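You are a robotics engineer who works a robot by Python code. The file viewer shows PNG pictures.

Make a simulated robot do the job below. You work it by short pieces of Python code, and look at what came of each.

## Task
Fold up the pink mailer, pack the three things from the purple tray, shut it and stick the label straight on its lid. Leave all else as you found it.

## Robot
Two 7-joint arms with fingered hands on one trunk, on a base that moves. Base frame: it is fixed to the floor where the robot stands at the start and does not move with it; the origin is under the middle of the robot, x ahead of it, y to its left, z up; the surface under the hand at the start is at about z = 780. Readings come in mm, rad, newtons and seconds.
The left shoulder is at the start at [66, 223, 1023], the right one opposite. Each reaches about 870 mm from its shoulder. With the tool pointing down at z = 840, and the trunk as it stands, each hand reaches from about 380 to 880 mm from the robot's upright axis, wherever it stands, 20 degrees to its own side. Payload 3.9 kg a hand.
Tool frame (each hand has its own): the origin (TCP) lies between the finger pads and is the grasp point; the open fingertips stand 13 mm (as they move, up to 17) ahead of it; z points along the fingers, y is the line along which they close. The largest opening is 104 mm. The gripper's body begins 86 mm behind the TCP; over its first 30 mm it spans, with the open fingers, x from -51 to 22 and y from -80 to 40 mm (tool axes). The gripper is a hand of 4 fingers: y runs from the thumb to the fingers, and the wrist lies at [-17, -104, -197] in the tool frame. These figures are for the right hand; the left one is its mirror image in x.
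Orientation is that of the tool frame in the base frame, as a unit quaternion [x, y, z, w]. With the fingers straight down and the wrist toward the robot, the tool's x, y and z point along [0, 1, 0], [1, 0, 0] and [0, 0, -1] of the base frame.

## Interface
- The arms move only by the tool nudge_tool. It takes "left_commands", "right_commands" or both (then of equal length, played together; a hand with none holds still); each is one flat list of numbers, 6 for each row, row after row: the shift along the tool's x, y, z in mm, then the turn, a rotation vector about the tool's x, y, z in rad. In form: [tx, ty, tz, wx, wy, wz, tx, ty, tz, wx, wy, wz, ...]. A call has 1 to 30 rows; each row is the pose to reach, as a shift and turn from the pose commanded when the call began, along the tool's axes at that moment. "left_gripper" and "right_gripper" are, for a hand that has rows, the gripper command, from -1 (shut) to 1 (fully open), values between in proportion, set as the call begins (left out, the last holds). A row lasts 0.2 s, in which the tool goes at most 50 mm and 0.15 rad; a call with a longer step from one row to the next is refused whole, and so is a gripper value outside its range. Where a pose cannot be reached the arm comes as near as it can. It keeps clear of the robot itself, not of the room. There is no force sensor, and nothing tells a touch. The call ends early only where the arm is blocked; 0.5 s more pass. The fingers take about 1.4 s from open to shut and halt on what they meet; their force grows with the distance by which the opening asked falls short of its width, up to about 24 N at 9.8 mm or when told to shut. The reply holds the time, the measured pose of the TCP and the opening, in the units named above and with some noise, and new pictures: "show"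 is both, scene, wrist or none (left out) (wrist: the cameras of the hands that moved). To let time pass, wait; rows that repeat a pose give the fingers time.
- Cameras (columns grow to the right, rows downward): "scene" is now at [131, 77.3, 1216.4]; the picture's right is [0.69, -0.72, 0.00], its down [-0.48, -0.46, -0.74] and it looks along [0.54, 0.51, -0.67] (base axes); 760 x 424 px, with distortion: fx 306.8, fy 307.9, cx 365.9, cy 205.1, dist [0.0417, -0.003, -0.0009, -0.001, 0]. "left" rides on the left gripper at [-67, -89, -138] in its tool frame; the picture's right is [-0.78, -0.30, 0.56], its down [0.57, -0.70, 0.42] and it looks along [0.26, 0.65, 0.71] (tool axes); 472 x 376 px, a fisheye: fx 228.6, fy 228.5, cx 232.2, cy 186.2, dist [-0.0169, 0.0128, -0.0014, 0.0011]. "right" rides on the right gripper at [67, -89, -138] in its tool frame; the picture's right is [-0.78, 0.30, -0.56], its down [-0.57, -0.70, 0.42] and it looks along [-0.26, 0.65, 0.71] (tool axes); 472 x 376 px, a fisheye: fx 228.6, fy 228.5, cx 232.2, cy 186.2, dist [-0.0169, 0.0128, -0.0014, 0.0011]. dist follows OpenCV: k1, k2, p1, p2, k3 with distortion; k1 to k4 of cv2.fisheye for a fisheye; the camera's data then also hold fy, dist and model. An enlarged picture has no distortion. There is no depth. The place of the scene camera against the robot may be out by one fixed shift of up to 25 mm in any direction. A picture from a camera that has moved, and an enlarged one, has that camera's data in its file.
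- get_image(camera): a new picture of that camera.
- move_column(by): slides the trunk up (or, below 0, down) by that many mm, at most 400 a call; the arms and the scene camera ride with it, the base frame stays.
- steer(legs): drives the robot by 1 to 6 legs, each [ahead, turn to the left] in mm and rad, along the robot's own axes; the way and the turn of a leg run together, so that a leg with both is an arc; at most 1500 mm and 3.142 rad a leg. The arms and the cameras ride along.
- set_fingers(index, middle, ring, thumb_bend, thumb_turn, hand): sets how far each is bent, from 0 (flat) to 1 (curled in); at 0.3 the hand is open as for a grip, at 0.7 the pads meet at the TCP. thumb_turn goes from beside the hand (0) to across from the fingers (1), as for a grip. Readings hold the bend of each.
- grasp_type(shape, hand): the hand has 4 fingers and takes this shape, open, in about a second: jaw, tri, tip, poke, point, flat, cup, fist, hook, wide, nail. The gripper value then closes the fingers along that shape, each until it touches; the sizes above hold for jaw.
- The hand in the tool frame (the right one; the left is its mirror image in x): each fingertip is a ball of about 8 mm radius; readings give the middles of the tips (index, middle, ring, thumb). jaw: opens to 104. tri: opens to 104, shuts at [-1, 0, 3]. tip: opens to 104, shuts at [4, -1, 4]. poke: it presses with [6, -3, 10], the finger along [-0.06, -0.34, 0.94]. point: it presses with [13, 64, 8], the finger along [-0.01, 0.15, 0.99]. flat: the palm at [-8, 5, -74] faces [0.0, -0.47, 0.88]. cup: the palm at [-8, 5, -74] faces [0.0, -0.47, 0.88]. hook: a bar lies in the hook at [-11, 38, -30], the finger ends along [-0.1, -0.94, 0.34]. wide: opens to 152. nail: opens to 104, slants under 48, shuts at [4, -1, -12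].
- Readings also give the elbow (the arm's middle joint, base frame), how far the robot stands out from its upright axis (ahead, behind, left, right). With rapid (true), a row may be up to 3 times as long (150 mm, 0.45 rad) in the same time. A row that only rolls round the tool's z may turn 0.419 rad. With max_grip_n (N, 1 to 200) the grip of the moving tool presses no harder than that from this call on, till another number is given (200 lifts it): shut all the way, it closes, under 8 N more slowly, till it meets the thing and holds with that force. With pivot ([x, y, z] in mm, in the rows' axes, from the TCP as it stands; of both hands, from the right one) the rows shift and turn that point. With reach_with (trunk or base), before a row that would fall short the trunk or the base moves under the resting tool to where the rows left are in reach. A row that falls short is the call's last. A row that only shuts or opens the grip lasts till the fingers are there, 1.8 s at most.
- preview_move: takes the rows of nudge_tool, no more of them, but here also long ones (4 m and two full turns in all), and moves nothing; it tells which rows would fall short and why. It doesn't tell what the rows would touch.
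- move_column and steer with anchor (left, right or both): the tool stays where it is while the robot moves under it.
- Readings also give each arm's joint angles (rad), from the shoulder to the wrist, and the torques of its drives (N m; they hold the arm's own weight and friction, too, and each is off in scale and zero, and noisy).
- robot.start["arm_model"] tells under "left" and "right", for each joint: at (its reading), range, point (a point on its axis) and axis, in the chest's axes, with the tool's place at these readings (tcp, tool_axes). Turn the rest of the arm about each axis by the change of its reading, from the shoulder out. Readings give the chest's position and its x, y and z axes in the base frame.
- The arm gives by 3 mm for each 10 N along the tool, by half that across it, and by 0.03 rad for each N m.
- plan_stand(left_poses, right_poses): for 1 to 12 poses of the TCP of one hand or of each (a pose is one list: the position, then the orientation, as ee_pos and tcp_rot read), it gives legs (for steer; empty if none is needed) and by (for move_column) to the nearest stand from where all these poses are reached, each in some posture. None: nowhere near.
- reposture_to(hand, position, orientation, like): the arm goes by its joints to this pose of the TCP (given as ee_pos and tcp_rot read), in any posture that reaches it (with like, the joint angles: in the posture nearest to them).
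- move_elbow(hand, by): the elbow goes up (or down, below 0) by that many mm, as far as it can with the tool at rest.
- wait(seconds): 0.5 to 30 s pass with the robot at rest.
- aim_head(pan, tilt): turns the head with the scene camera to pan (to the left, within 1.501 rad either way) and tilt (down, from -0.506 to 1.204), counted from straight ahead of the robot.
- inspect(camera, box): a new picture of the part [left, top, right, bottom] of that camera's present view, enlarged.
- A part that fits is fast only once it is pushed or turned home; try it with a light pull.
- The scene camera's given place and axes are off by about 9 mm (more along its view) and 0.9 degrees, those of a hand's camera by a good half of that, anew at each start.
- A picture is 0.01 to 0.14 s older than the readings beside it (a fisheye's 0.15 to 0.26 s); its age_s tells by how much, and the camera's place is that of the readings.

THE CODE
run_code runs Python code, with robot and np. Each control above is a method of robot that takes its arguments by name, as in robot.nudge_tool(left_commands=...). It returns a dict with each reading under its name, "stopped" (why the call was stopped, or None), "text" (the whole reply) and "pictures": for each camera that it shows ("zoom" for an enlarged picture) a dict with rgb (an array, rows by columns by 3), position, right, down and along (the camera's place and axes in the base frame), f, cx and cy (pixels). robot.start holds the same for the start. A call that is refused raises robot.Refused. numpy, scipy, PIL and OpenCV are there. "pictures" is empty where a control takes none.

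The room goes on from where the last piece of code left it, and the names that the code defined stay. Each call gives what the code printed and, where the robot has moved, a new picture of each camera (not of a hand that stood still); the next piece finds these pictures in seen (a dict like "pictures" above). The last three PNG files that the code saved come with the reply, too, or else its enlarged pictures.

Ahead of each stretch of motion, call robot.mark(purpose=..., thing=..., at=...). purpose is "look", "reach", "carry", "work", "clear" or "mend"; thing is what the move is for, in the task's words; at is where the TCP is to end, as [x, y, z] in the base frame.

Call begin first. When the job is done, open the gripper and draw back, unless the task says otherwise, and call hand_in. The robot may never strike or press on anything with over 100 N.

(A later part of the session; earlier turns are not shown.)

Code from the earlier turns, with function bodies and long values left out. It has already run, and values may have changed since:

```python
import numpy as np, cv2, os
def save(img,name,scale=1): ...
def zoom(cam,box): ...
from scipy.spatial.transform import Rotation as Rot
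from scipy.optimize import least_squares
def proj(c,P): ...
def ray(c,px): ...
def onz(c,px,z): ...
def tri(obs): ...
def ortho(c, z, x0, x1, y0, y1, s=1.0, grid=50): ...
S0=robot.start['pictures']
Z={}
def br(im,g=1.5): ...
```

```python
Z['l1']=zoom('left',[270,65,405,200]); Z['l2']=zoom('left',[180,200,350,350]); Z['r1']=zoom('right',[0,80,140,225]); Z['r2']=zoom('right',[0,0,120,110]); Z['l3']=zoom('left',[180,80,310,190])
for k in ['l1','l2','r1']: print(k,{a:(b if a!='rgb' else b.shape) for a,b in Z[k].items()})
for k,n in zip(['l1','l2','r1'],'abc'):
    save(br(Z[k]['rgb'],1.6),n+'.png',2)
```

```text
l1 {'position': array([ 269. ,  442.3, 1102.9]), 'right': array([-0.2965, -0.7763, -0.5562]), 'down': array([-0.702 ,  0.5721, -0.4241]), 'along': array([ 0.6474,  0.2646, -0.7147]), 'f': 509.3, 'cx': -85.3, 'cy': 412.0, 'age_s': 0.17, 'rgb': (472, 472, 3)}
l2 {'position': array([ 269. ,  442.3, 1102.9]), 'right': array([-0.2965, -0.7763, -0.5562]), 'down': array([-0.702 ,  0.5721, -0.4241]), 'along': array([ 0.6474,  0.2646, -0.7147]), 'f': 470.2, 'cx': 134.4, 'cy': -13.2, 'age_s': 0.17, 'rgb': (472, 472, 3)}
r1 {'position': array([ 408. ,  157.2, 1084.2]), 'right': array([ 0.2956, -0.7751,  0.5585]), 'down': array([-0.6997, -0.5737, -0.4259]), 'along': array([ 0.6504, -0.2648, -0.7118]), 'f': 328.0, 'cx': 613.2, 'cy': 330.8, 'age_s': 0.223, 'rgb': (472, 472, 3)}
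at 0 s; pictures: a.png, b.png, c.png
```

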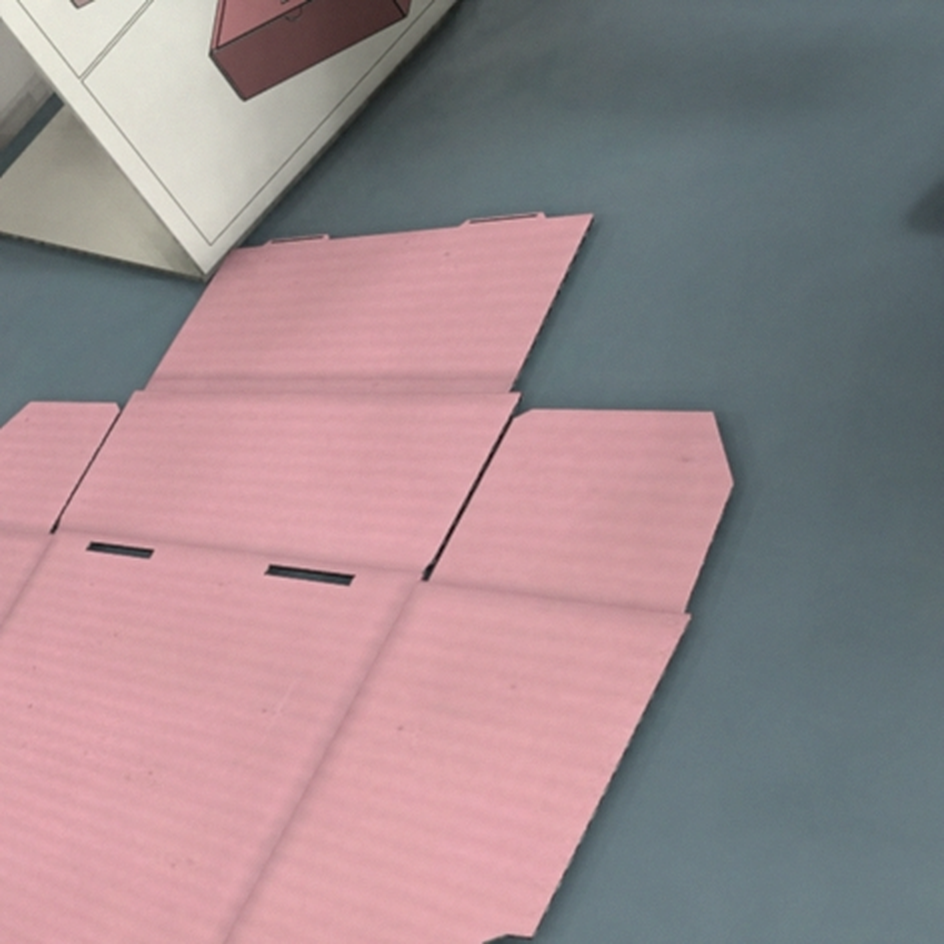

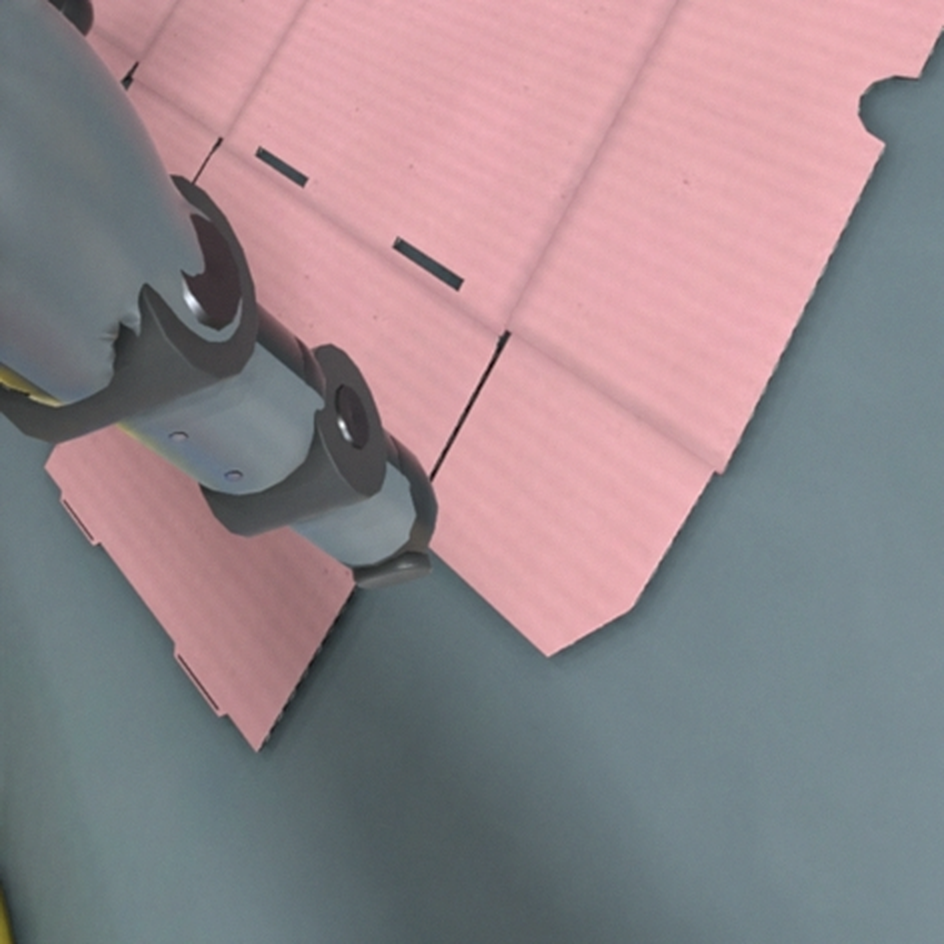

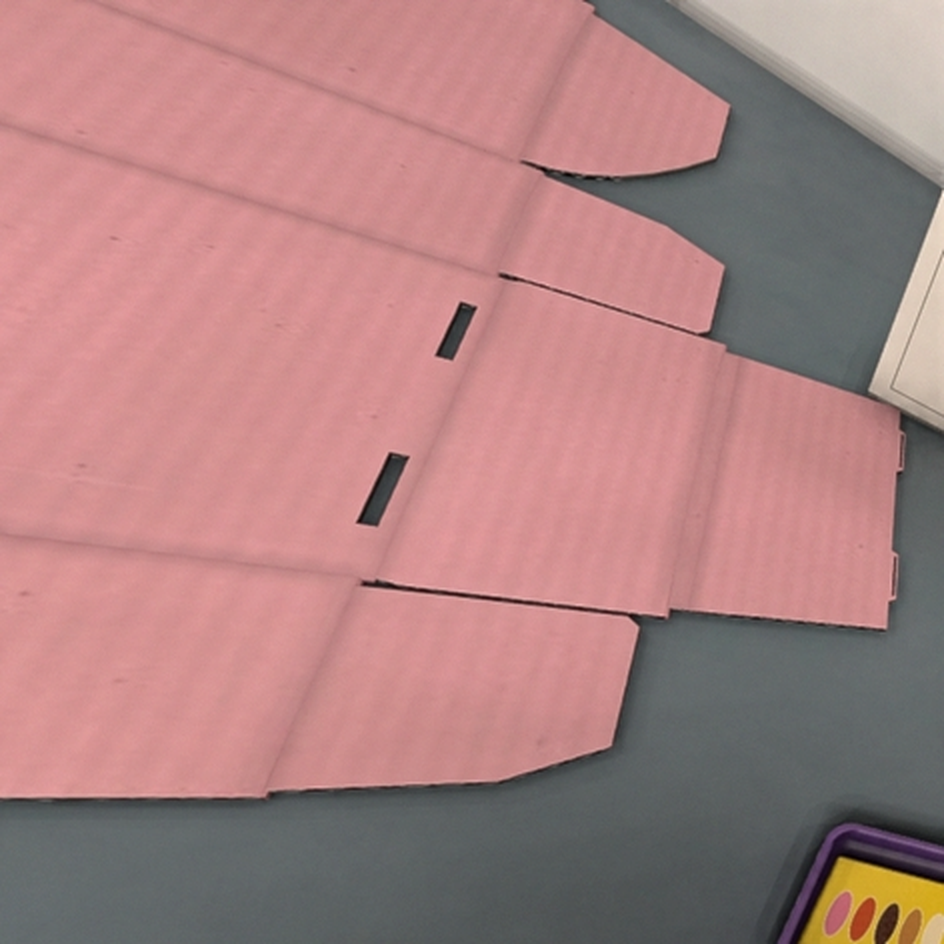

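```python
OBS=[] # (camname, picdict, px, pointname)
def add(cam,pic,sc,d):
    for n,p in d.items(): OBS.append((cam,{k:v for k,v in pic.items() if k!='rgb'},(np.array(p,float)+0.5)/sc-0.5,n))
add('scene',Z['s1'],1.6,dict(sLn=(794,357.5),sLf=(895,196.5),iLf=(236,353),iLb=(474,90),oLf=(473,404),oLb=(703,104),eLF1=(393,540),eLF2=(458,590),fL=(611,629),eLB1=(791,18),eLB2=(873,7)))
add('scene',Z['s2'],1.6,dict(sRn=(318.3,330),sRf=(357.8,162),iRf=(889,482),iRb=(876,165),oRf=(594,461),oRb=(625,123),eRF1=(551,607),eRF2=(445,631),fR=(266,619),eRB1=(612,24)))
add('scene',Z['s3'],1.6,dict(lR=(920,282),wR1=(1087,337),wR2=(1078,411),eRB1=(1104,552),eRB2=(1031,520)))
add('left',Z['l1'],2,dict(sRn=(310,574.8),sRf=(120.5,550),iRf=(593,214),oRf=(520,393),oRb=(135,391),eRF1=(713,412),eRF2=(733,484),fR=(690,615),eRB1=(30,402)))
add('left',Z['l2'],2,dict(sLn=(428.8,263.8),sLf=(282.3,166.5),iLf=(257,752),iLb=(45,466),eLF1=(549,657),eLF2=(633,608),fL=(723,473)))
add('right',Z['r1'],2,dict(sRn=(383,489.5),sRf=(456.3,331),iRf=(886,628),iRb=(900,408),oRf=(668,616),oRb=(725,345),eRF1=(611,745),eRF2=(500,781),fR=(268,796),eRB1=(724,265),eRB2=(668,226),wR1=(730,105),wR2=(717,157),lR=(595,9)))
CAL={c:np.zeros(6) for c in ['scene','left','right']}; CAL['shift']=np.zeros(3)
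def corr(cam,pic,cal=None):
    cal=cal or CAL
    c=dict(pic); R=np.stack([pic['right'],pic['down'],pic['along']],1)
    u,_,vt=np.linalg.svd(R); R=u@vt
    p=cal[cam]; R2=R@Rot.from_rotvec(p[3:]).as_matrix()
    c['position']=pic['position']+R@p[:3]+(cal['shift'] if cam=='scene' else 0)
    c['right'],c['down'],c['along']=R2.T
    return c
KNOWN={}
def BA(extra=None,verbose=True):
    names=sorted({o[3] for o in OBS}); names=[n for n in names if sum(o[3]==n for o in OBS)>1 or n in KNOWN]
    obs=[o for o in OBS if o[3] in names]
    P0=[KNOWN[n][0] if n in KNOWN else tri([(corr(o[0],o[1]),o[2]) for o in obs if o[3]==n])[0] for n in names]
    x0=np.r_[CAL['scene'],CAL['left'],CAL['right'],CAL['shift'],np.ravel(P0)]
    def un(x): return dict(scene=x[:6],left=x[6:12],right=x[12:18],shift=x[18:21]),dict(zip(names,x[21:].reshape(-1,3)))
    def res(x):
        cal,P=un(x); r=[]; cache={}
        for cam,pic,px,n in obs:
            key=(cam,tuple(pic['position']),tuple(pic['along']),pic['f'],pic['cx'])
            if key not in cache: cache[key]=corr(cam,pic,cal)
            c=cache[key]; d=np.linalg.norm(P[n]-c['position'])
            r+=list((proj(c,P[n])-px)/c['f']*d/0.5)
        r+=list(cal['scene'][:3]/[4,4,8])+list(cal['scene'][3:]/0.009)+list(cal['shift']/12)
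        for h in ['left','right']: r+=list(cal[h][:3]/[2.5,2.5,4.5])+list(cal[h][3:]/0.006)
        for n in KNOWN:
            if n in P: r+=list((P[n]-KNOWN[n][0])/KNOWN[n][1])
        if extra: r+=list(extra(P))
        return np.array(r)
    s=least_squares(res,x0,loss='soft_l1',f_scale=2,x_scale='jac'); cal,P=un(s.x)
    CAL.update({k:v.copy() for k,v in cal.items()})
    if verbose:
        print('rms mm',0.5*np.sqrt(np.mean(s.fun[:2*len(obs)]**2)))
        for k,v in cal.items(): print(k,np.round(v,4))
    return P
np.set_printoptions(suppress=True,precision=3,linewidth=160)
def ex(P): 
    z=np.array([P[n][2] for n in ['sLn','sLf','sRn','sRf']]); return list((z-z.mean())/0.3)+[(z.mean()-783)/5]
P=BA(ex)
o=np.mean([P[n] for n in ['sLn','sLf','sRn','sRf']],0)
u=(P['sRn']+P['sRf']-P['sLn']-P['sLf']); u[2]=0; u/=np.linalg.norm(u); v=np.cross([0,0,1],u)
print(o,u,v,np.degrees(np.arctan2(v[1],v[0])))
for n,p in P.items(): print(n,np.round(p,1),np.round([(p-o)@u,(p-o)@v,(p-o)[2]],1))
```

```text
rms mm 0.12841888134352228
scene [ 1.936  0.108  2.717 -0.005  0.004  0.007]
left [ 1.512  2.455 -0.843 -0.003 -0.005 -0.002]
right [ 0.811 -1.849  0.329 -0.006  0.001  0.004]
shift [ 18.132 -10.473  -4.845]
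[487.5   473.481 785.68 ] [ 0.528 -0.849  0.   ] [ 0.849  0.528 -0.   ] 31.902767780436054
eLF1 [279.3 563.4 784.9] [-186.4 -129.2   -0.7]
eLF2 [281.8 535.  784.2] [-160.9 -142.1   -1.4]
eRB1 [696.9 384.6 785.8] [186.1 130.8   0.1]
eRB2 [696.7 413.1 784.6] [161.9 145.7  -1.1]
eRF1 [475.4 247.5 785.6] [ 185.5 -129.7   -0.1]
eRF2 [451.4 261.8 784.8] [ 160.6 -142.5   -0.9]
fL [301.2 494.6 784. ] [-116.3 -147.    -1.7]
fR [423.9 297.3 784.4] [ 115.9 -147.1   -1.3]
iLb [403.7 740.1 785.3] [-270.6   69.7   -0.4]
iLf [286.9 668.6 784.1] [-271.6  -67.2   -1.5]
iRb [689.4 279.8 786.2] [271.1  69.1   0.5]
iRf [572.1 207.6 785.5] [270.5 -68.7  -0.2]
lR [799.9 540.1 781.9] [108.5 300.4  -3.7]
oRb [654.5 349.9 785.4] [193.2  76.5  -0.3]
oRf [525.8 269.8 784.5] [193.2 -75.1  -1.2]
sLf [461.6 589.7 785.7] [-112.3   39.4    0. ]
sLn [394.6 548.1 785.6] [-112.5  -39.4   -0. ]
sRf [580.6 398.8 785.7] [112.5  39.6   0. ]
sRn [513.3 357.2 785.7] [112.3 -39.6   0. ]
wR1 [809.2 470.8 782.1] [172.3 271.7  -3.6]
wR2 [765.  443.  782.1] [172.5 219.5  -3.6]
at 0 s; pictures: none, as the robot has not moved
```

```python
BO=o.copy(); BU=u.copy(); BV=v.copy()
def orthoF(c,o,u,v,z,u0,u1,v0,v1,s=1.0,grid=50,g=1.4):
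    us=np.arange(u0,u1,1/s); vs=np.arange(v1,v0,-1/s)
    V,U=np.meshgrid(vs,us,indexing='ij')
    Pw=o+U[...,None]*u+V[...,None]*v; Pw[...,2]=z
    uv=proj(c,Pw).astype(np.float32)
    im=br(cv2.remap(c['rgb'],uv[...,0],uv[...,1],cv2.INTER_CUBIC),g).copy()
    if grid:
        for a in np.arange(np.ceil(v0/grid)*grid,v1,grid):
            r=int(round((v1-a)*s)); cv2.putText(im,str(int(a)),(2,r+4),0,0.4,(255,255,0),1)
            for b in np.arange(np.ceil(u0/grid)*grid,u1,grid): cv2.drawMarker(im,(int(round((b-u0)*s)),r),(0,255,255),cv2.MARKER_CROSS,5,1)
        for b in np.arange(np.ceil(u0/grid)*grid,u1,grid): cv2.putText(im,str(int(b)),(int((b-u0)*s)-12,12),0,0.4,(255,255,0),1)
    return im
Z['s0']=zoom('scene',[195,100,480,260])
save(orthoF(corr('scene',Z['s0']),BO,BU,BV,785,-300,300,-180,400,2.0),'a.png')
def pose(st,h): return np.array(st[h+'_ee_pos']),Rot.from_quat(st[h+'_tcp_rot']).as_matrix()
st=robot.start
ims=[]
for cam,h,i,w in [('scene','left',3,14),('scene','left',0,14),('scene','right',3,16),('left','left',3,24),('left','left',0,20),('right','right',3,24)]:
    p,R=pose(st,h); T=p+R@np.array(st[h+'_fingertips'][i]); c=corr(cam,S0[cam]); q=proj(c,T)
    z=zoom(cam,[int(q[0]-w),int(q[1]-w),int(q[0]+w),int(q[1]+w)]); Z[(cam,h,i)]=z
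    cz=corr(cam,z); q=proj(cz,T); im=br(z['rgb'],2.2).copy()
    rr=8*cz['f']/((T-cz['position'])@cz['along'])
    cv2.circle(im,tuple(int(a) for a in q),int(rr),(0,255,0),1)
    H,W=im.shape[:2]; im=im[H//2-211:H//2+211,W//2-211:W//2+211]; ims.append(im)
save(np.vstack([np.hstack(ims[:3]),np.hstack(ims[3:])]),'b.png')
```

```text
at 0 s; pictures: a.png, b.png
```

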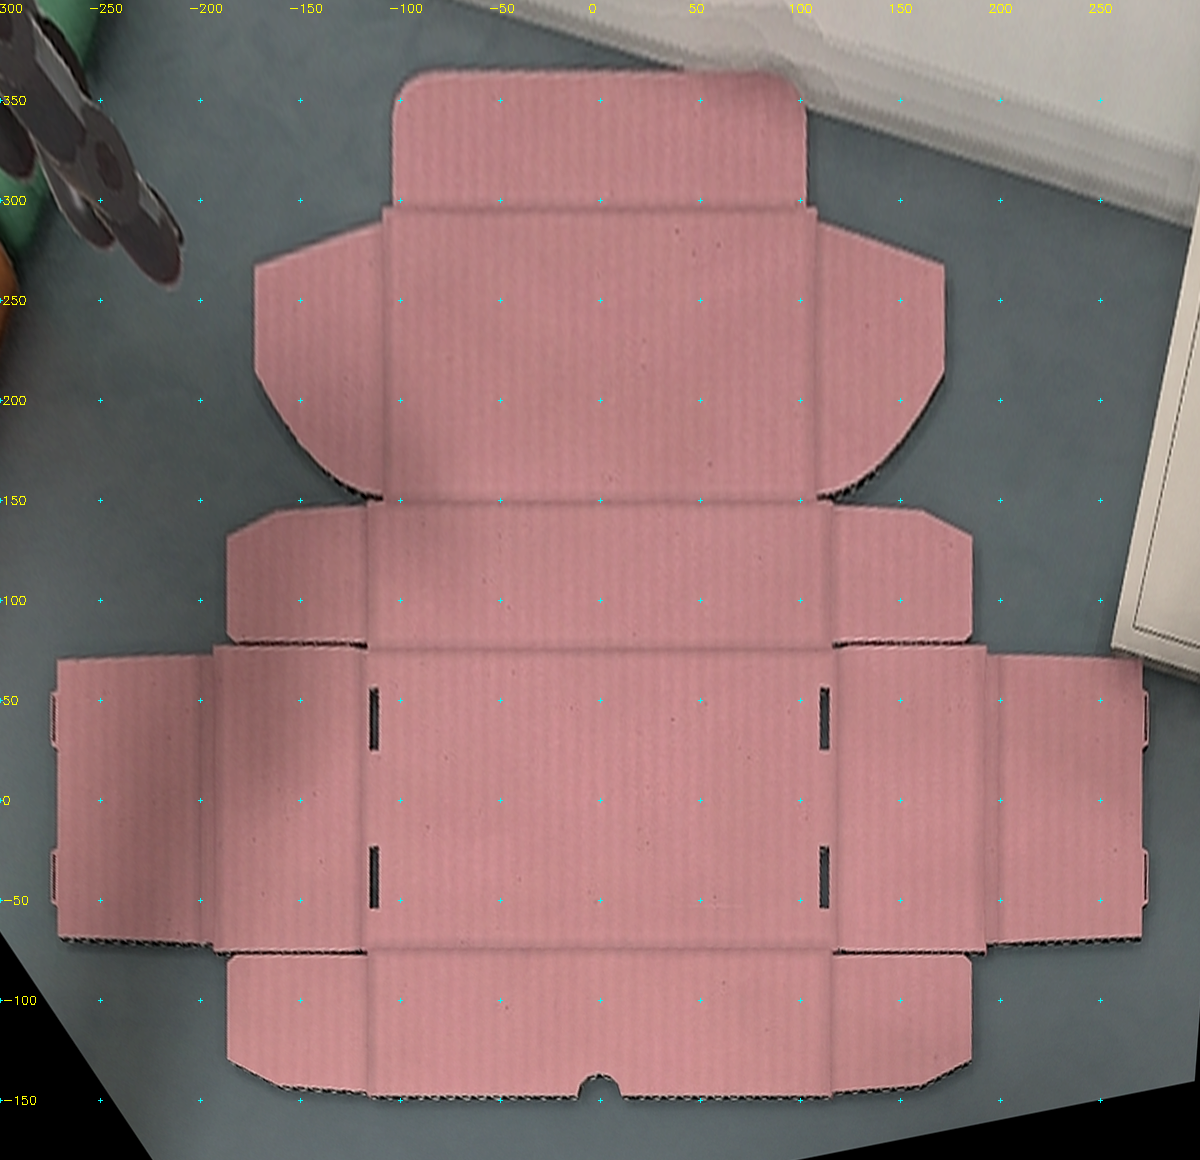

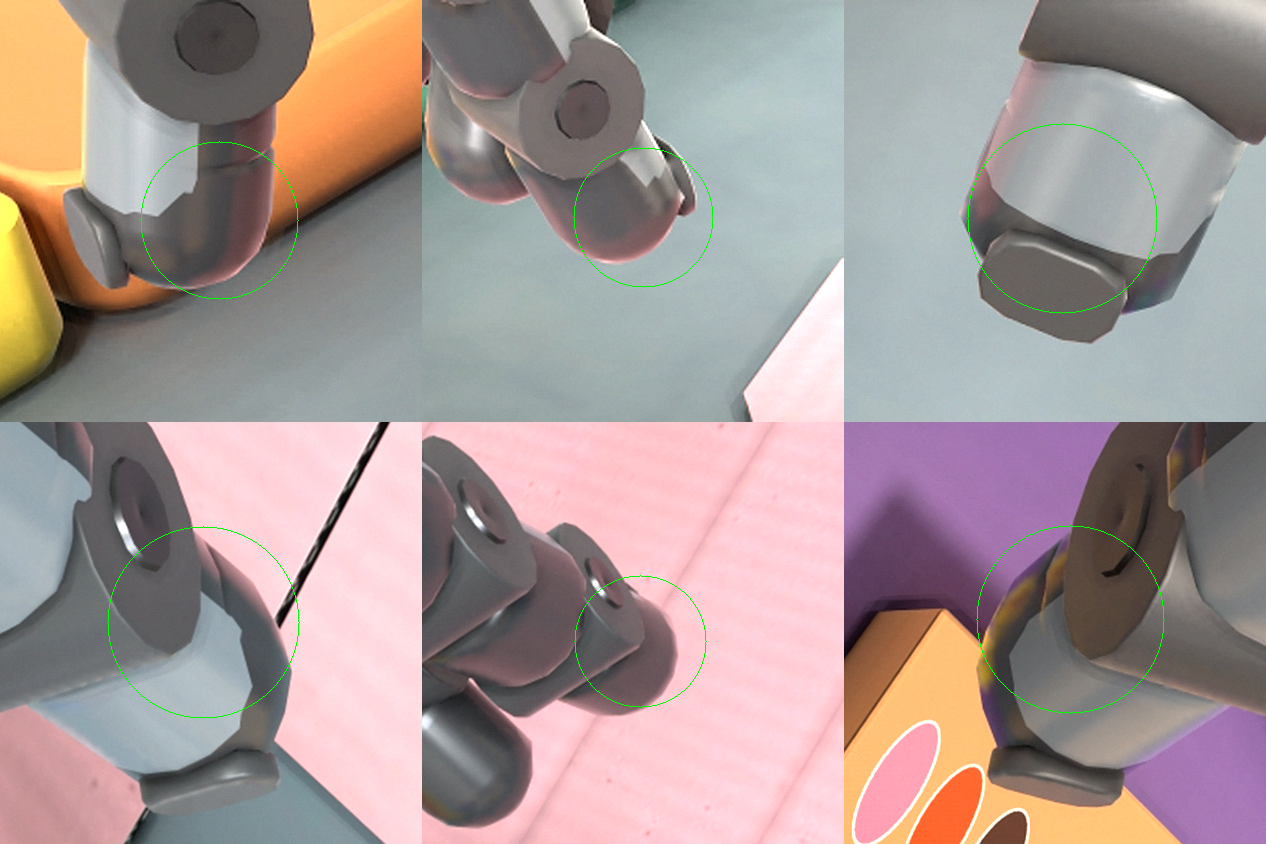

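```python
robot.mark(purpose='look',thing='floor on the left, where the robot is to stand',at=[358,508,965])
r=robot.aim_head(pan=1.5,tilt=0.85)
st=r
print(r['text'])
save(br(r['pictures']['scene']['rgb'],1.5),'a.png',1.6)
```

```text
time_s: 1.5
left_ee_pos: [357.9, 507.6, 965.2]
left_tcp_rot: [0.707, 0.707, 0.0, 0.0]
left_finger_gap: 103.8
left_shape: jaw
left_bend: [0.3, 0.3, 0.3, 0.3, 0.98]
left_fingertips: [[-12.7, 58.8, 2.9], [11.0, 59.8, 4.6], [34.8, 60.4, -0.2], [0.0, -60.0, 1.5]]
left_joint angles: [-0.209, 0.988, 1.016, 2.248, 1.365, -1.857, 0.133]
left_joint torques: [4.46, 9.71, 3.96, 2.57, -0.76, 0.48, 0.04]
left_elbow: [37.3, 478.9, 887.5]
right_ee_pos: [497.3, 90.3, 947.0]
right_tcp_rot: [0.707, 0.708, 0.0, 0.0]
right_finger_gap: 103.9
right_shape: jaw
right_bend: [0.3, 0.3, 0.3, 0.3, 0.98]
right_fingertips: [[12.1, 59.5, 3.3], [-11.3, 59.3, 3.7], [-34.8, 59.0, 0.1], [0.6, -59.7, 0.9]]
right_joint angles: [1.744, 0.648, -1.164, 1.679, -1.932, 1.599, -1.768]
right_joint torques: [14.4, 5.43, 8.22, -2.16, -0.13, -0.17, 0.16]
right_elbow: [365.6, -267.1, 1123.9]
trunk travel left (down, up): [-475.0, 465.0]
robot x, y, heading: [3.7, -0.2, 0.0]
stands out: [574.0, 235.0, 562.0, 327.0]
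chest position: [0.3, -0.5, 1023.1]
chest axes: [[1.0, 0.0, -0.0001], [0.0, 1.0, -0.0002], [0.0001, 0.0002, 1.0]]
head pan, tilt: [1.499, 0.85]
at 1 s; pictures: scene, a.png
```

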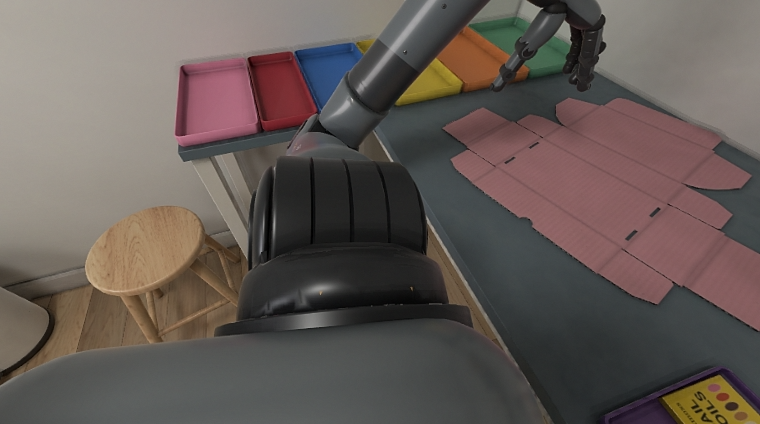

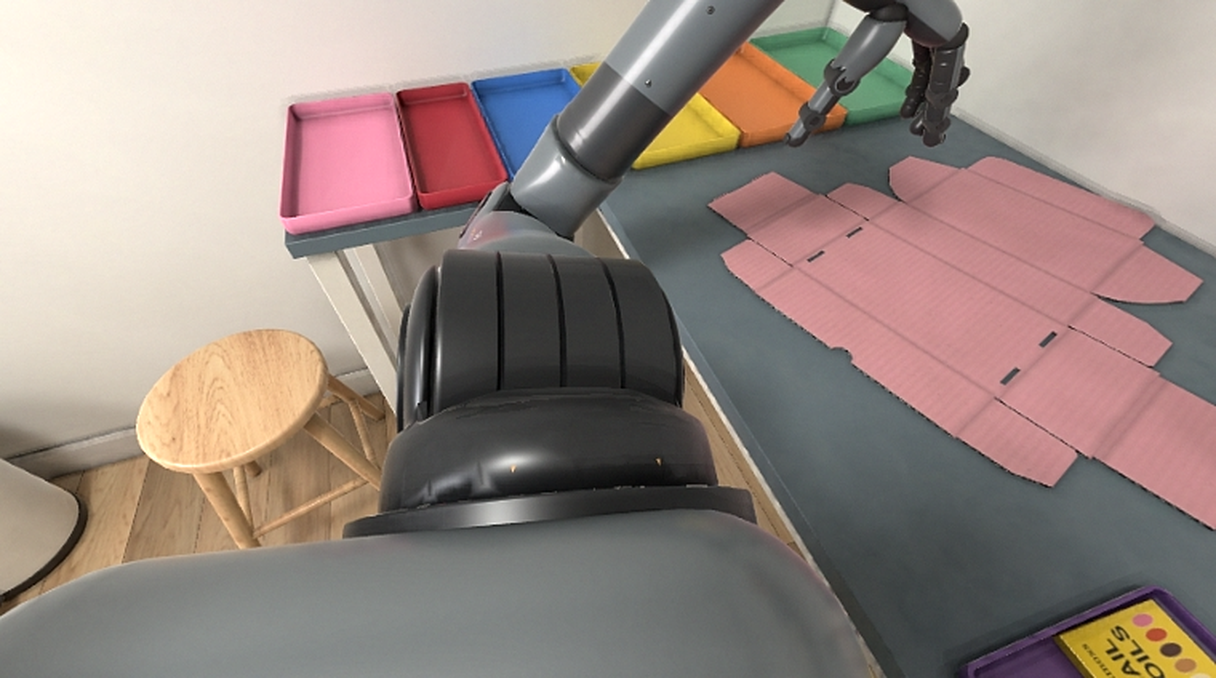

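```python
S1=r['pictures']['scene']; c=corr('scene',S1)
print(S1['position'],S1['along'])
a=np.radians(14.8); TN=np.array([np.cos(a),np.sin(a),0]); TT=np.array([np.sin(a),-np.cos(a),0])
save(orthoF(c,np.zeros(3),TT,TN,783,-1150,100,-400,1000,0.8,100),'a.png')
for z in [420,450,480,600]:
    pts=[onz(c,np.array(p)/1.6,z) for p in [(137,430),(326,368),(270,330),(200,471)]]
    print(z,[np.round([p@TT,p@TN]) for p in pts])
for p in [(245,545),(255,472),(378,412),(82,510),(0,600),(10,480),(140,450)]:
    q=onz(c,np.array(p)/1.6,0); print(p,np.round([q@TT,q@TN]))
Z['t1']=zoom('scene',[370,120,560,424]); 
save(orthoF(corr('scene',Z['t1']),np.zeros(3),TT,TN,783,-750,0,250,450,1.6,50),'b.png')
save(orthoF(corr('scene',S0['scene']),np.zeros(3),TT,TN,783,-850,400,250,1000,1.0,50),'c.png')
```

```text
[  57.5  102.9 1203.7] [ 0.047  0.658 -0.752]
420 [array([-745., -487.]), array([-778., -187.]), array([-918., -292.]), array([-625., -377.])]
450 [array([-719., -465.]), array([-751., -176.]), array([-885., -277.]), array([-604., -359.])]
480 [array([-693., -442.]), array([-723., -165.]), array([-852., -262.]), array([-582., -340.])]
600 [array([-589., -351.]), array([-614., -121.]), array([-721., -201.]), array([-497., -267.])]
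(245, 545) [-691. -513.]
(255, 472) [-875. -508.]
(378, 412) [-952. -208.]
(82, 510) [-910. -872.]
(0, 600) [-747. -969.]
(10, 480) [-1055. -1051.]
(140, 450) [-1041.  -784.]
at 1 s; pictures: a.png, b.png, c.png
```

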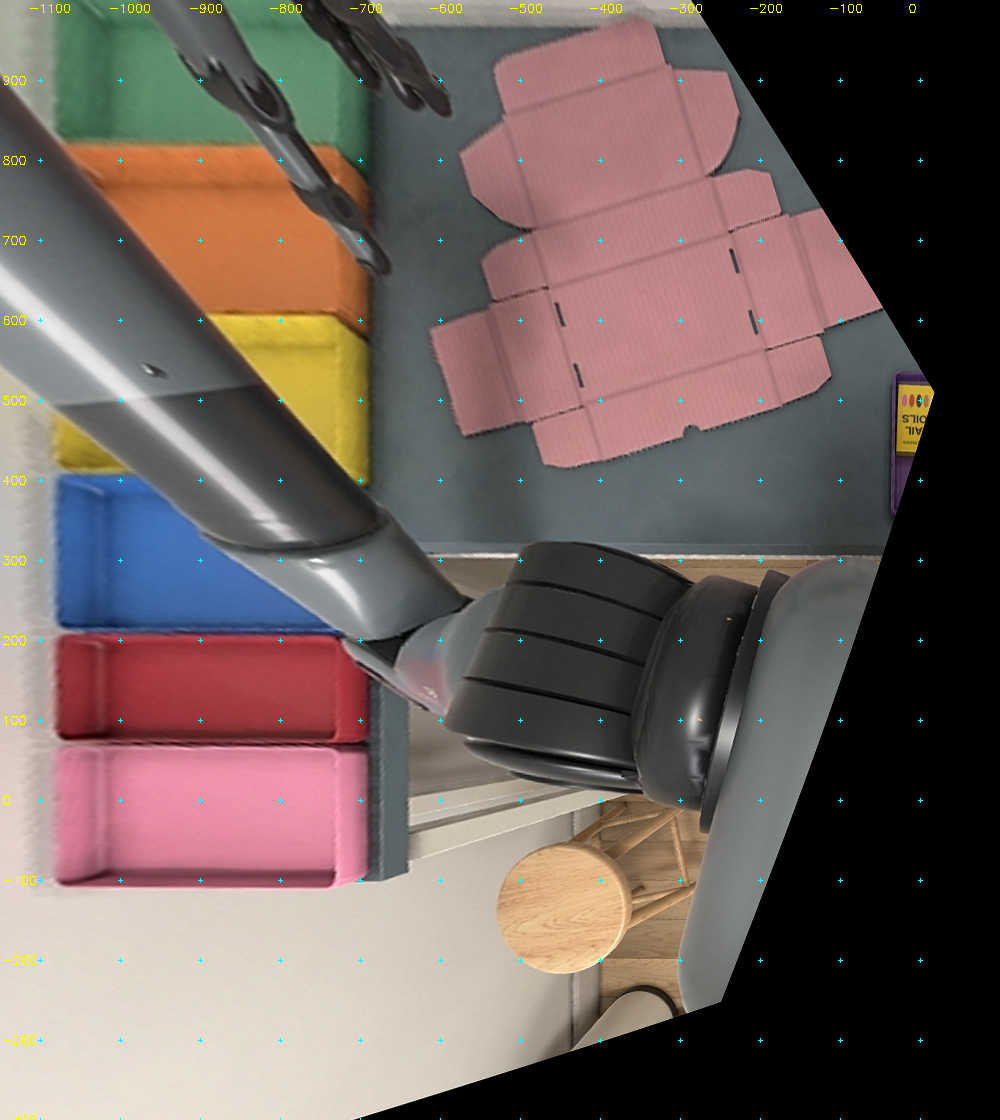

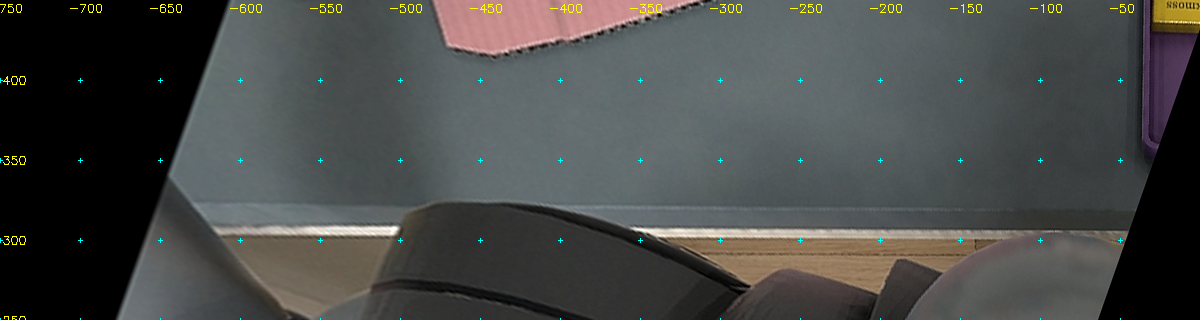

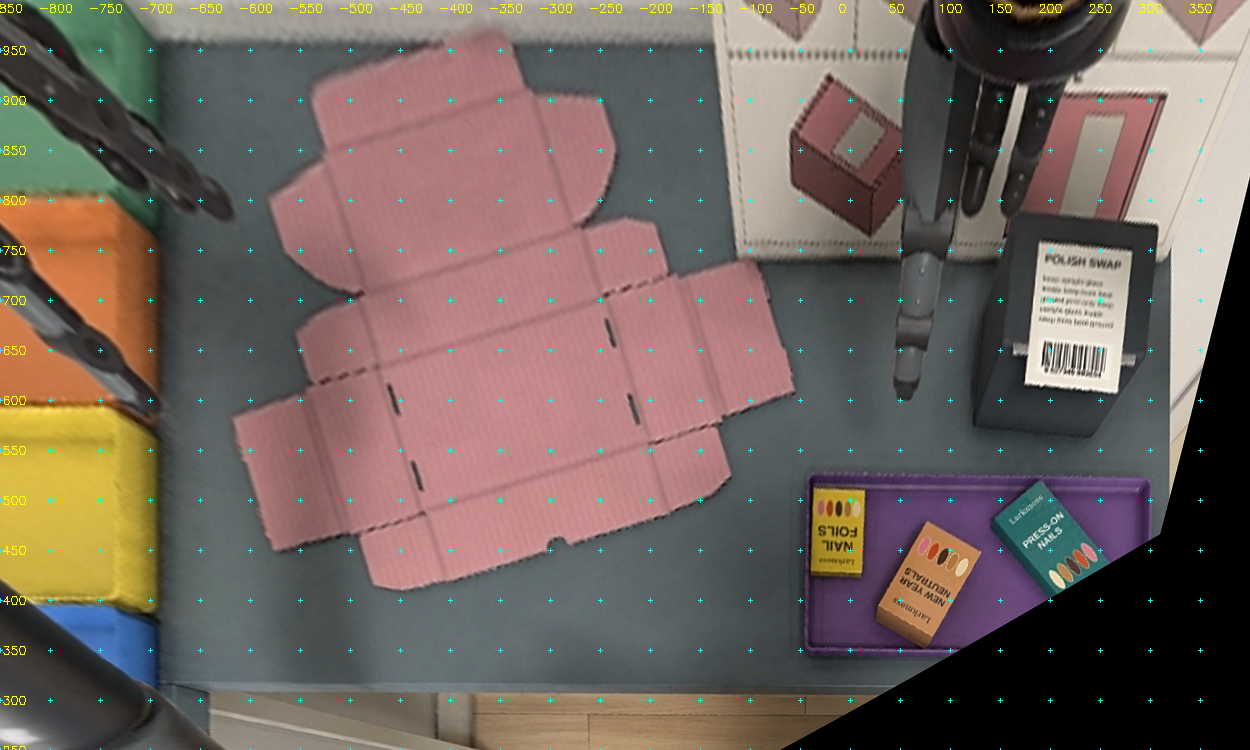

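```python
z=zoom('left',[380,215,472,350]); save(br(z['rgb'],2),'a.png',1.6); Z['base']=z
# finger joints of the left hand in the tool frame from the side view
c=corr('scene',Z['s5']); p,R=pose(robot.start,'left')
def onplane(c,px,p0,n):
    w=ray(c,px); return c['position']+w*((p0-c['position'])@n)/(w@n)
for n,px,x in [('mcp',(680,222),-12),('pip',(752,334),-21),('dip',(783,388),-20),('tip',(790,412),-12.7),('cmc',(503,212),-5),('tmcp',(512,372),-11),('tip_',(502,465),-9),('ttip',(495,514),0),('flange top',(410,60),0),('flange bot',(320,178),0),('back',(600,140),0),('palm',(590,245),0)]:
    q=onplane(c,np.array(px)/1.4,p+R@[x,0,0],R[:,0]); print(n,np.round(R.T@(q-p),1))
AM=robot.start['arm_model']
def fk(h,q,pts=False):
    m=AM[h]; R=np.eye(3); t=np.zeros(3); P=[];A=[]
    for i in range(7):
        a=np.array(m['axis'][i]); a/=np.linalg.norm(a); p=np.array(m['point'][i])
        P.append(R@p+t); A.append(R@a)
        Ri=Rot.from_rotvec(a*(q[i]-m['at'][i])).as_matrix()
        t=R@(p-Ri@p)+t; R=R@Ri
    tcp=R@np.array(m['tcp'])+t; Rt=R@np.array(m['tool_axes']).T
    return (tcp,Rt,np.array(P),np.array(A)) if pts else (tcp,Rt)
def ik(h,p,R,q0,it=60):
    q=np.array(q0,float); lo,hi=np.array(AM[h]['range']).T; mid=(lo+hi)/2
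    for k in range(it):
        t,Rt,P,A=fk(h,q,True)
        e=np.r_[(p-t)/300,Rot.from_matrix(R@Rt.T).as_rotvec()]
        J=np.vstack([np.cross(A,t-P).T/300,A.T])
        Ji=J.T@np.linalg.inv(J@J.T+0.003*np.eye(6))
        g=-(((q-mid)/((hi-lo)/2))**5)*0.3*(k<it-12)
        dq=Ji@e+(np.eye(7)-Ji@J)@g
        dq*=min(1,0.3/np.abs(dq).max()); q=np.clip(q+dq,lo,hi)
    t,Rt,P,A=fk(h,q,True)
    return q,np.linalg.norm(p-t),np.linalg.norm(Rot.from_matrix(R@Rt.T).as_rotvec()),P[3]
R0=np.array([[0,1,0],[1,0,0],[0,0,-1.]]).T
def ori(yaw=0,pitch=0,roll=0):
    # degrees; in a frame with x ahead, y left. pitch>0: fingers' side goes down; roll>0: right side goes down
    return Rot.from_euler('ZYX',[yaw,pitch,roll],degrees=True).as_matrix()@R0
def test(h,seq,rt,rn,zc=1023):
    q=AM[h]['at']
    for name,(t,n,z),o_,off in seq:
        R=ori(*o_); p=np.array([n-rn,-(t-rt),z+783-zc])-R@np.array(off)
        q,e,er,el=ik(h,p,R,q); lo,hi=np.array(AM[h]['range']).T
        print(h,name,'err',round(e,1),round(er,3),'margin',round(np.minimum(q-lo,hi-q).min(),2),np.round(q,2),'elbow t,n,z',np.round([rt-el[1],rn+el[0],el[2]+zc]))
FT=(-11,106,-19); bt,bn=-345,345
seqR=[('mid',(-50,400,150),(45,0),(0,0,0)),('back under',(bt+90,bn+100,12),(90,-15),FT),('back up',(bt+90,bn+65,45),(90,-15),FT),('front',(bt+60,bn-130,-20),(70,10),FT),('front up',(bt+60,bn-65,50),(70,10),FT),('side',(bt+225,bn-45,-25),(40,10),FT),('side up',(bt+128,bn,120),(90,0),FT),('pinch',(bt+114,bn,25),(90,0),(0,0,0)),('item',(190,460,15),(40,0),(0,0,0)),('item2',(-15,470,15),(0,0),(0,0,0)),('label',(190,560,70),(0,-50),(0,0,0)),('hold',(bt+40,bn,15),(0,0),(0,0,0))]
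seqL=[('press',(-333,570,15),(17,0),(0,0,0)),('edge',(bt,bn-25,15),(0,0),(0,0,0)),('seesaw',(bt,bn-25,15),(0,-20),(0,0,0)),('side',(bt-225,bn-45,-25),(-40,10),FT),('side up',(bt-128,bn,120),(-90,0),FT),('pinch',(bt-114,bn,25),(-90,0),(0,0,0))]
test('right',seqR,-250,-170); test('left',seqL,-250,-170)
```

```text
mcp [-12.   27.1 -81.9]
pip [-21.   40.8 -40.3]
dip [-20.   50.1 -15.6]
tip [-12.7  55.6  -1.1]
cmc [ -5.  -28.7 -97.7]
tmcp [-11.  -44.3 -51.6]
tip_ [ -9.  -57.  -21.8]
ttip [  0.  -61.9  -1.2]
flange top [   0.   -39.8 -142.1]
flange bot [   0.   -75.5 -117.8]
back [   0.    11.7 -109.2]
palm [  0.   -1.2 -78.7]
right mid err 16.6 0.423 margin 0.0 [ 0.87  1.2  -0.46  1.61 -1.53  1.33 -3.  ] elbow t,n,z [210.  78. 999.]
right back under err 64.0 1.656 margin 0.0 [ 0.92  0.48 -0.4   0.73 -1.52  1.45 -3.  ] elbow t,n,z [ 54. 160. 897.]
right back up err 56.4 1.447 margin 0.0 [ 0.78  0.55 -0.34  1.09 -1.54  1.48 -3.  ] elbow t,n,z [ 86. 132. 874.]
right front err 3.7 0.093 margin 0.0 [ 1.39  1.34 -1.52  2.31 -1.65  0.8  -3.  ] elbow t,n,z [ 201.   90. 1079.]
right front up err 11.0 0.279 margin 0.0 [ 1.04  1.2  -0.92  2.1  -1.54  1.18 -3.  ] elbow t,n,z [ 198.   98. 1015.]
right side err 0.0 0.0 margin 0.01 [ 0.76  1.74 -0.98  2.31 -1.65  0.78 -3.  ] elbow t,n,z [ 252.  -32. 1081.]
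right side up err 41.7 1.064 margin 0.0 [ 0.8   0.82 -0.33  1.54 -1.53  1.67 -3.  ] elbow t,n,z [147. 118. 918.]
right pinch err 38.6 0.984 margin 0.0 [ 0.93  0.71 -0.71  1.47 -1.55  1.35 -3.  ] elbow t,n,z [106. 149. 922.]
right item err 47.5 1.228 margin 0.0 [ 0.77  1.07 -0.33  0.77 -1.53  1.32 -3.  ] elbow t,n,z [197.  83. 957.]
right item2 err 0.0 0.0 margin 0.6 [ 1.37  1.31 -1.42  1.59 -1.85  0.86 -2.41] elbow t,n,z [ 197.   96. 1076.]
right label err 0.0 0.0 margin 0.42 [ 0.41  1.25 -0.36  1.36 -2.44  0.04 -2.54] elbow t,n,z [237.   3. 949.]
right hold err 0.0 0.0 margin 0.76 [ 1.82  0.68 -1.66  1.75 -1.97  1.18 -1.54] elbow t,n,z [  21.  192. 1134.]
left press err 0.0 0.0 margin 0.68 [ 1.25  0.57 -1.16  1.28  0.74 -1.33  1.3 ] elbow t,n,z [-541.  194.  977.]
left edge err 0.0 0.0 margin 0.1 [ 0.99  1.16 -1.19  2.42  0.66 -1.44  1.52] elbow t,n,z [-693.   99.  990.]
left seesaw err 0.0 0.0 margin 0.09 [ 0.42  0.88 -0.95  2.43 -0.11 -1.5   1.29] elbow t,n,z [-670.   29.  849.]
left side err 0.0 0.0 margin 0.2 [ 0.71  2.15 -1.12  2.31  2.03 -0.57 -0.5 ] elbow t,n,z [-729. -113. 1160.]
left side up err 0.0 0.0 margin 0.48 [ 0.8   1.45 -0.53  1.66  2.18 -1.53 -1.12] elbow t,n,z [-738.   28. 1035.]
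left pinch err 0.0 0.0 margin 0.6 [ 0.69  1.25 -0.55  1.92  1.92 -1.32 -0.87] elbow t,n,z [-723.   49.  976.]
at 1 s; pictures: a.png
```

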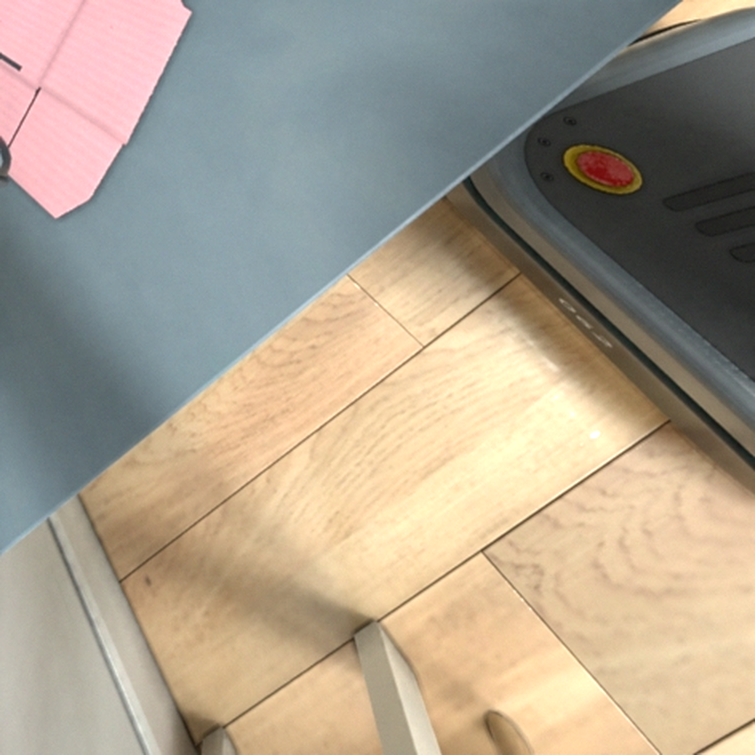

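```python
c=corr('left',Z['base'])
for px,z in [((455,200),30),((700,445),30),((520,272),0),((668,422),0),((602,168),250),((700,15),200),((368,625),0),((215,732),0),((500,715),0)]:
    q=onz(c,np.array(px)/1.6,z); print(px,np.round(q),np.round([q@TT,q@TN]))
def test(h,seq,rt,rn,zc=1023,q=None):
    q=q if q is not None else AM[h]['at']
    for name,(t,n,z),o_,off in seq:
        R=ori(*o_); p=np.array([n-rn,-(t-rt),z+783-zc])-R@np.array(off)
        q,e,er,el=ik(h,p,R,q); lo,hi=np.array(AM[h]['range']).T
        print(h,name,'err',round(e,1),round(er,3),'margin',round(np.minimum(q-lo,hi-q).min(),2),np.round(q,2),'elbow t,n,z',np.round([rt-el[1],rn+el[0],el[2]+zc]))
test('right',seqR,-250,-170,q=[1.744,0.648,-1.164,1.679,1.21,-1.6,1.37])
```

```text
(455, 200) [129. 203.  30.] [-164.  176.]
(700, 445) [-124.  207.   30.] [-232.  -67.]
(520, 272) [ 33. 205.   0.] [-190.   84.]
(668, 422) [-115.  208.    0.] [-230.  -58.]
(602, 168) [144. 116. 250.] [-76. 169.]
(700, 15) [ 233. -111.  200.] [167. 197.]
(368, 625) [-231.  666.    0.] [-703.  -53.]
(215, 732) [-302.  940.    0.] [-986.  -52.]
(500, 715) [-293.  576.    0.] [-632. -136.]
right mid err 0.0 0.0 margin 0.49 [ 1.11  1.46 -0.82  2.03  1.72 -1.08  0.07] elbow t,n,z [ 227.   48. 1071.]
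right back under err 0.0 0.0 margin 0.73 [ 0.79  0.73 -0.58  1.46  1.78 -1.28 -1.03] elbow t,n,z [124. 123. 897.]
right back up err 0.0 0.0 margin 0.73 [ 0.72  0.82 -0.52  1.68  1.78 -1.28 -0.9 ] elbow t,n,z [149. 103. 896.]
right front err 50.4 0.127 margin 0.0 [ 0.46  1.04 -0.77  2.51  1.01 -1.37  0.22] elbow t,n,z [202.  28. 892.]
right front up err 0.0 0.0 margin 0.04 [ 0.9   1.18 -0.81  2.47  1.42 -1.26  0.21] elbow t,n,z [202.  87. 989.]
right side err 53.7 0.119 margin 0.0 [ 0.01  1.48 -0.31  2.51  1.07 -1.08  0.45] elbow t,n,z [260. -70. 988.]
right side up err 0.0 0.0 margin 0.51 [ 0.9   1.2  -0.58  2.01  1.94 -1.36 -0.62] elbow t,n,z [207.  83. 998.]
right pinch err 0.0 0.0 margin 0.57 [ 1.02  0.91 -0.89  1.94  1.65 -1.17 -0.46] elbow t,n,z [145. 140. 965.]
right item err 0.0 0.0 margin 0.83 [ 0.65  1.25 -0.44  1.37  1.69 -1.17 -0.62] elbow t,n,z [227.  41. 974.]
right item2 err 0.0 0.0 margin 0.6 [ 0.85  1.18 -0.9   1.91  0.85 -1.15  0.98] elbow t,n,z [205.  79. 977.]
right label err 0.0 0.0 margin 1.08 [ 0.28  0.94 -0.24  1.43 -0.24 -0.11  1.2 ] elbow t,n,z [197.  -2. 863.]
right hold err 0.0 0.0 margin 0.44 [ 1.39  0.68 -1.44  2.07  0.78 -1.5   1.75] elbow t,n,z [  59.  195. 1018.]
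at 1 s; pictures: none, as the robot has not moved
```

```python
for zc in [1023,1100]:
    print(zc)
    test('right',seqR,-225,-245,zc,q=[1.744,0.648,-1.164,1.679,1.21,-1.6,1.37]); test('left',seqL,-225,-245,zc)
```

```text
1023
right mid err 0.0 0.0 margin 0.8 [ 1.25  1.19 -0.92  1.71  1.64 -1.14  0.01] elbow t,n,z [ 209.   40. 1056.]
right back under err 0.0 0.0 margin 0.64 [ 1.06  0.47 -0.57  0.91  1.72 -1.37 -1.22] elbow t,n,z [ 64. 105. 929.]
right back up err 0.0 0.0 margin 0.66 [ 0.95  0.61 -0.56  1.26  1.74 -1.34 -1.03] elbow t,n,z [108.  83. 916.]
right front err 0.0 0.0 margin 0.13 [ 0.83  1.03 -0.99  2.38  1.16 -1.21  0.22] elbow t,n,z [206.  23. 944.]
right front up err 0.0 0.0 margin 0.33 [ 1.16  1.07 -1.03  2.19  1.49 -1.17  0.12] elbow t,n,z [ 192.   57. 1017.]
right side err 0.0 0.0 margin 0.11 [ 0.68  1.43 -0.9   2.41  1.13 -1.02  0.51] elbow t,n,z [ 267.  -56. 1006.]
right side up err 0.0 0.0 margin 0.63 [ 1.13  1.01 -0.76  1.68  1.9  -1.38 -0.71] elbow t,n,z [ 184.   63. 1008.]
right pinch err 0.0 0.0 margin 0.78 [ 1.15  0.7  -0.91  1.56  1.67 -1.22 -0.61] elbow t,n,z [110. 102. 968.]
right item err 0.0 0.0 margin 0.79 [ 0.97  1.   -0.58  0.97  1.59 -1.22 -0.71] elbow t,n,z [195.  46. 978.]
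right item2 err 0.0 0.0 margin 0.88 [ 1.03  0.95 -0.98  1.56  0.87 -1.13  0.87] elbow t,n,z [176.  61. 970.]
right label err 0.0 0.0 margin 1.09 [ 0.56  0.79 -0.35  1.13 -0.19 -0.08  1.09] elbow t,n,z [180.  -2. 868.]
right hold err 0.0 0.0 margin 0.58 [ 1.36  0.52 -1.35  1.73  0.77 -1.43  1.55] elbow t,n,z [ 44. 128. 996.]
left press err 0.0 0.0 margin 0.58 [ 1.38  0.29 -1.11  0.61  0.81 -1.11  0.99] elbow t,n,z [-428.  131.  991.]
left edge err 0.0 0.0 margin 0.33 [ 1.    1.12 -1.13  2.18  0.73 -1.32  1.35] elbow t,n,z [-661.   32.  988.]
left seesaw err 0.0 0.0 margin 0.26 [ 0.66  1.05 -1.02  2.26  0.11 -1.3   1.41] elbow t,n,z [-667.   -9.  916.]
left side err 0.0 0.0 margin 0.51 [ 0.46  1.89 -0.76  2.01  1.99 -0.75 -0.5 ] elbow t,n,z [-725. -140. 1108.]
left side up err 0.0 0.0 margin 0.35 [ 1.1   1.22 -0.75  1.22  2.08 -1.65 -1.26] elbow t,n,z [-672.   24. 1035.]
left pinch err 0.0 0.0 margin 0.59 [ 0.92  1.1  -0.69  1.54  1.93 -1.41 -1.04] elbow t,n,z [-665.   25.  981.]
1100
right mid err 0.0 0.0 margin 0.76 [ 1.13  1.18 -0.98  1.75  1.55 -1.    0.01] elbow t,n,z [ 214.   35. 1104.]
right back under err 0.0 0.0 margin 0.56 [ 1.07  0.32 -0.5   0.59  1.64 -1.34 -1.45] elbow t,n,z [ 22. 110. 998.]
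right back up err 0.0 0.0 margin 0.7 [ 0.87  0.51 -0.55  1.13  1.67 -1.31 -1.17] elbow t,n,z [ 88.  76. 964.]
right front err 0.0 0.0 margin 0.24 [ 0.63  0.91 -1.02  2.27  0.94 -1.18  0.12] elbow t,n,z [194.  -3. 962.]
right front up err 0.0 0.0 margin 0.36 [ 0.96  0.98 -1.05  2.15  1.27 -1.14  0.09] elbow t,n,z [ 188.   48. 1037.]
right side err 0.0 0.0 margin 0.22 [ 0.53  1.29 -0.96  2.3   0.89 -0.97  0.49] elbow t,n,z [ 258.  -60. 1030.]
right side up err 0.0 0.0 margin 0.72 [ 0.99  0.96 -0.8   1.68  1.8  -1.29 -0.78] elbow t,n,z [ 183.   55. 1048.]
right pinch err 0.0 0.0 margin 0.85 [ 1.03  0.63 -0.94  1.5   1.57 -1.15 -0.69] elbow t,n,z [ 101.   92. 1006.]
right item err 0.0 0.0 margin 0.82 [ 0.9   0.89 -0.53  0.85  1.52 -1.15 -0.82] elbow t,n,z [ 177.   52. 1021.]
right item2 err 0.0 0.0 margin 0.93 [ 0.84  0.79 -0.87  1.46  0.68 -1.07  0.81] elbow t,n,z [156.  51. 986.]
right label err 0.0 0.0 margin 0.91 [ 0.54  0.57 -0.17  0.94 -0.28  0.07  0.9 ] elbow t,n,z [132.   4. 909.]
right hold err 0.0 0.0 margin 0.54 [ 0.97  0.33 -1.15  1.6   0.39 -1.47  1.35] elbow t,n,z [ 24.  88. 957.]
left press err 0.9 0.002 margin 0.31 [ 1.41  0.16 -1.58  0.35  1.21 -0.86  1.01] elbow t,n,z [-389.  123. 1052.]
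left edge err 0.0 0.0 margin 0.43 [ 0.81  1.01 -1.13  2.08  0.51 -1.26  1.34] elbow t,n,z [-652.   20. 1009.]
left seesaw err 0.0 0.0 margin 0.41 [ 0.45  0.9  -0.99  2.1  -0.12 -1.18  1.37] elbow t,n,z [-648.  -41.  934.]
left side err 0.0 0.0 margin 0.57 [ 0.39  1.73 -0.83  1.94  1.81 -0.65 -0.47] elbow t,n,z [-733. -125. 1139.]
left side up err 0.0 0.0 margin 0.43 [ 0.95  1.15 -0.69  1.22  1.99 -1.57 -1.33] elbow t,n,z [-672.   21. 1073.]
left pinch err 0.0 0.0 margin 0.66 [ 0.8   1.01 -0.7   1.49  1.82 -1.35 -1.12] elbow t,n,z [-656.   22. 1020.]
at 1 s; pictures: none, as the robot has not moved
```

```python
Z['r_y']=zoom('right',[80,235,170,330]); Z['r_o']=zoom('right',[135,290,230,376]); Z['r_t']=zoom('right',[220,270,310,365]); Z['r_d']=zoom('right',[210,160,300,250])
tgt=-230*TN-225*TT; d=tgt-np.array([3.7,-0.2,0]); hd=np.arctan2(-d[1],-d[0]); L=np.linalg.norm(d)
print(tgt,hd,L)
robot.mark(purpose='reach',thing='pink mailer',at=[-60,740,965])
robot.aim_head(pan=0.15,tilt=0.72)
r=robot.steer(legs=[[0,hd],[-L,0],[0,np.radians(14.8)-hd]]); st=r
print(r['text'])
```

```text
[-279.845  158.783   -0.   ] -0.5110190073778635 325.0739818712229
time_s: 9.2
left_ee_pos: [-92.3, 747.0, 964.8]
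left_tcp_rot: [0.597, 0.802, -0.001, 0.0]
left_finger_gap: 103.8
left_shape: jaw
left_bend: [0.3, 0.3, 0.3, 0.3, 0.98]
left_fingertips: [[-12.7, 58.8, 2.9], [11.0, 59.8, 4.6], [34.8, 60.4, -0.2], [0.0, -60.0, 1.5]]
left_joint angles: [-0.209, 0.986, 1.018, 2.248, 1.365, -1.857, 0.133]
left_joint torques: [3.81, 10.29, 4.09, 2.59, -0.75, 0.47, 0.06]
left_elbow: [-391.7, 629.4, 886.6]
right_ee_pos: [161.5, 388.3, 946.3]
right_tcp_rot: [0.596, 0.803, 0.0, -0.001]
right_finger_gap: 103.9
right_shape: jaw
right_bend: [0.3, 0.3, 0.3, 0.3, 0.98]
right_fingertips: [[12.1, 59.5, 3.3], [-11.3, 59.3, 3.7], [-35.3, 60.4, -0.4], [0.6, -59.7, 0.9]]
right_joint angles: [1.744, 0.648, -1.164, 1.681, -1.932, 1.599, -1.766]
right_joint torques: [13.95, 5.0, 7.89, -1.9, -0.04, -0.2, 0.15]
right_elbow: [138.3, 6.9, 1123.2]
trunk travel left (down, up): [-475.0, 465.0]
robot x, y, heading: [-287.3, 158.7, 0.288]
stands out: [574.0, 237.0, 562.0, 327.0]
chest position: [-288.5, 159.1, 1021.2]
chest axes: [[0.9577, 0.2878, -0.0002], [-0.2878, 0.9577, 0.0001], [0.0002, 0.0, 1.0]]
head pan, tilt: [0.15, 0.721]
at 9 s; pictures: scene, right, left, 036_zoom.png, 037_zoom.png, 038_zoom.png
```

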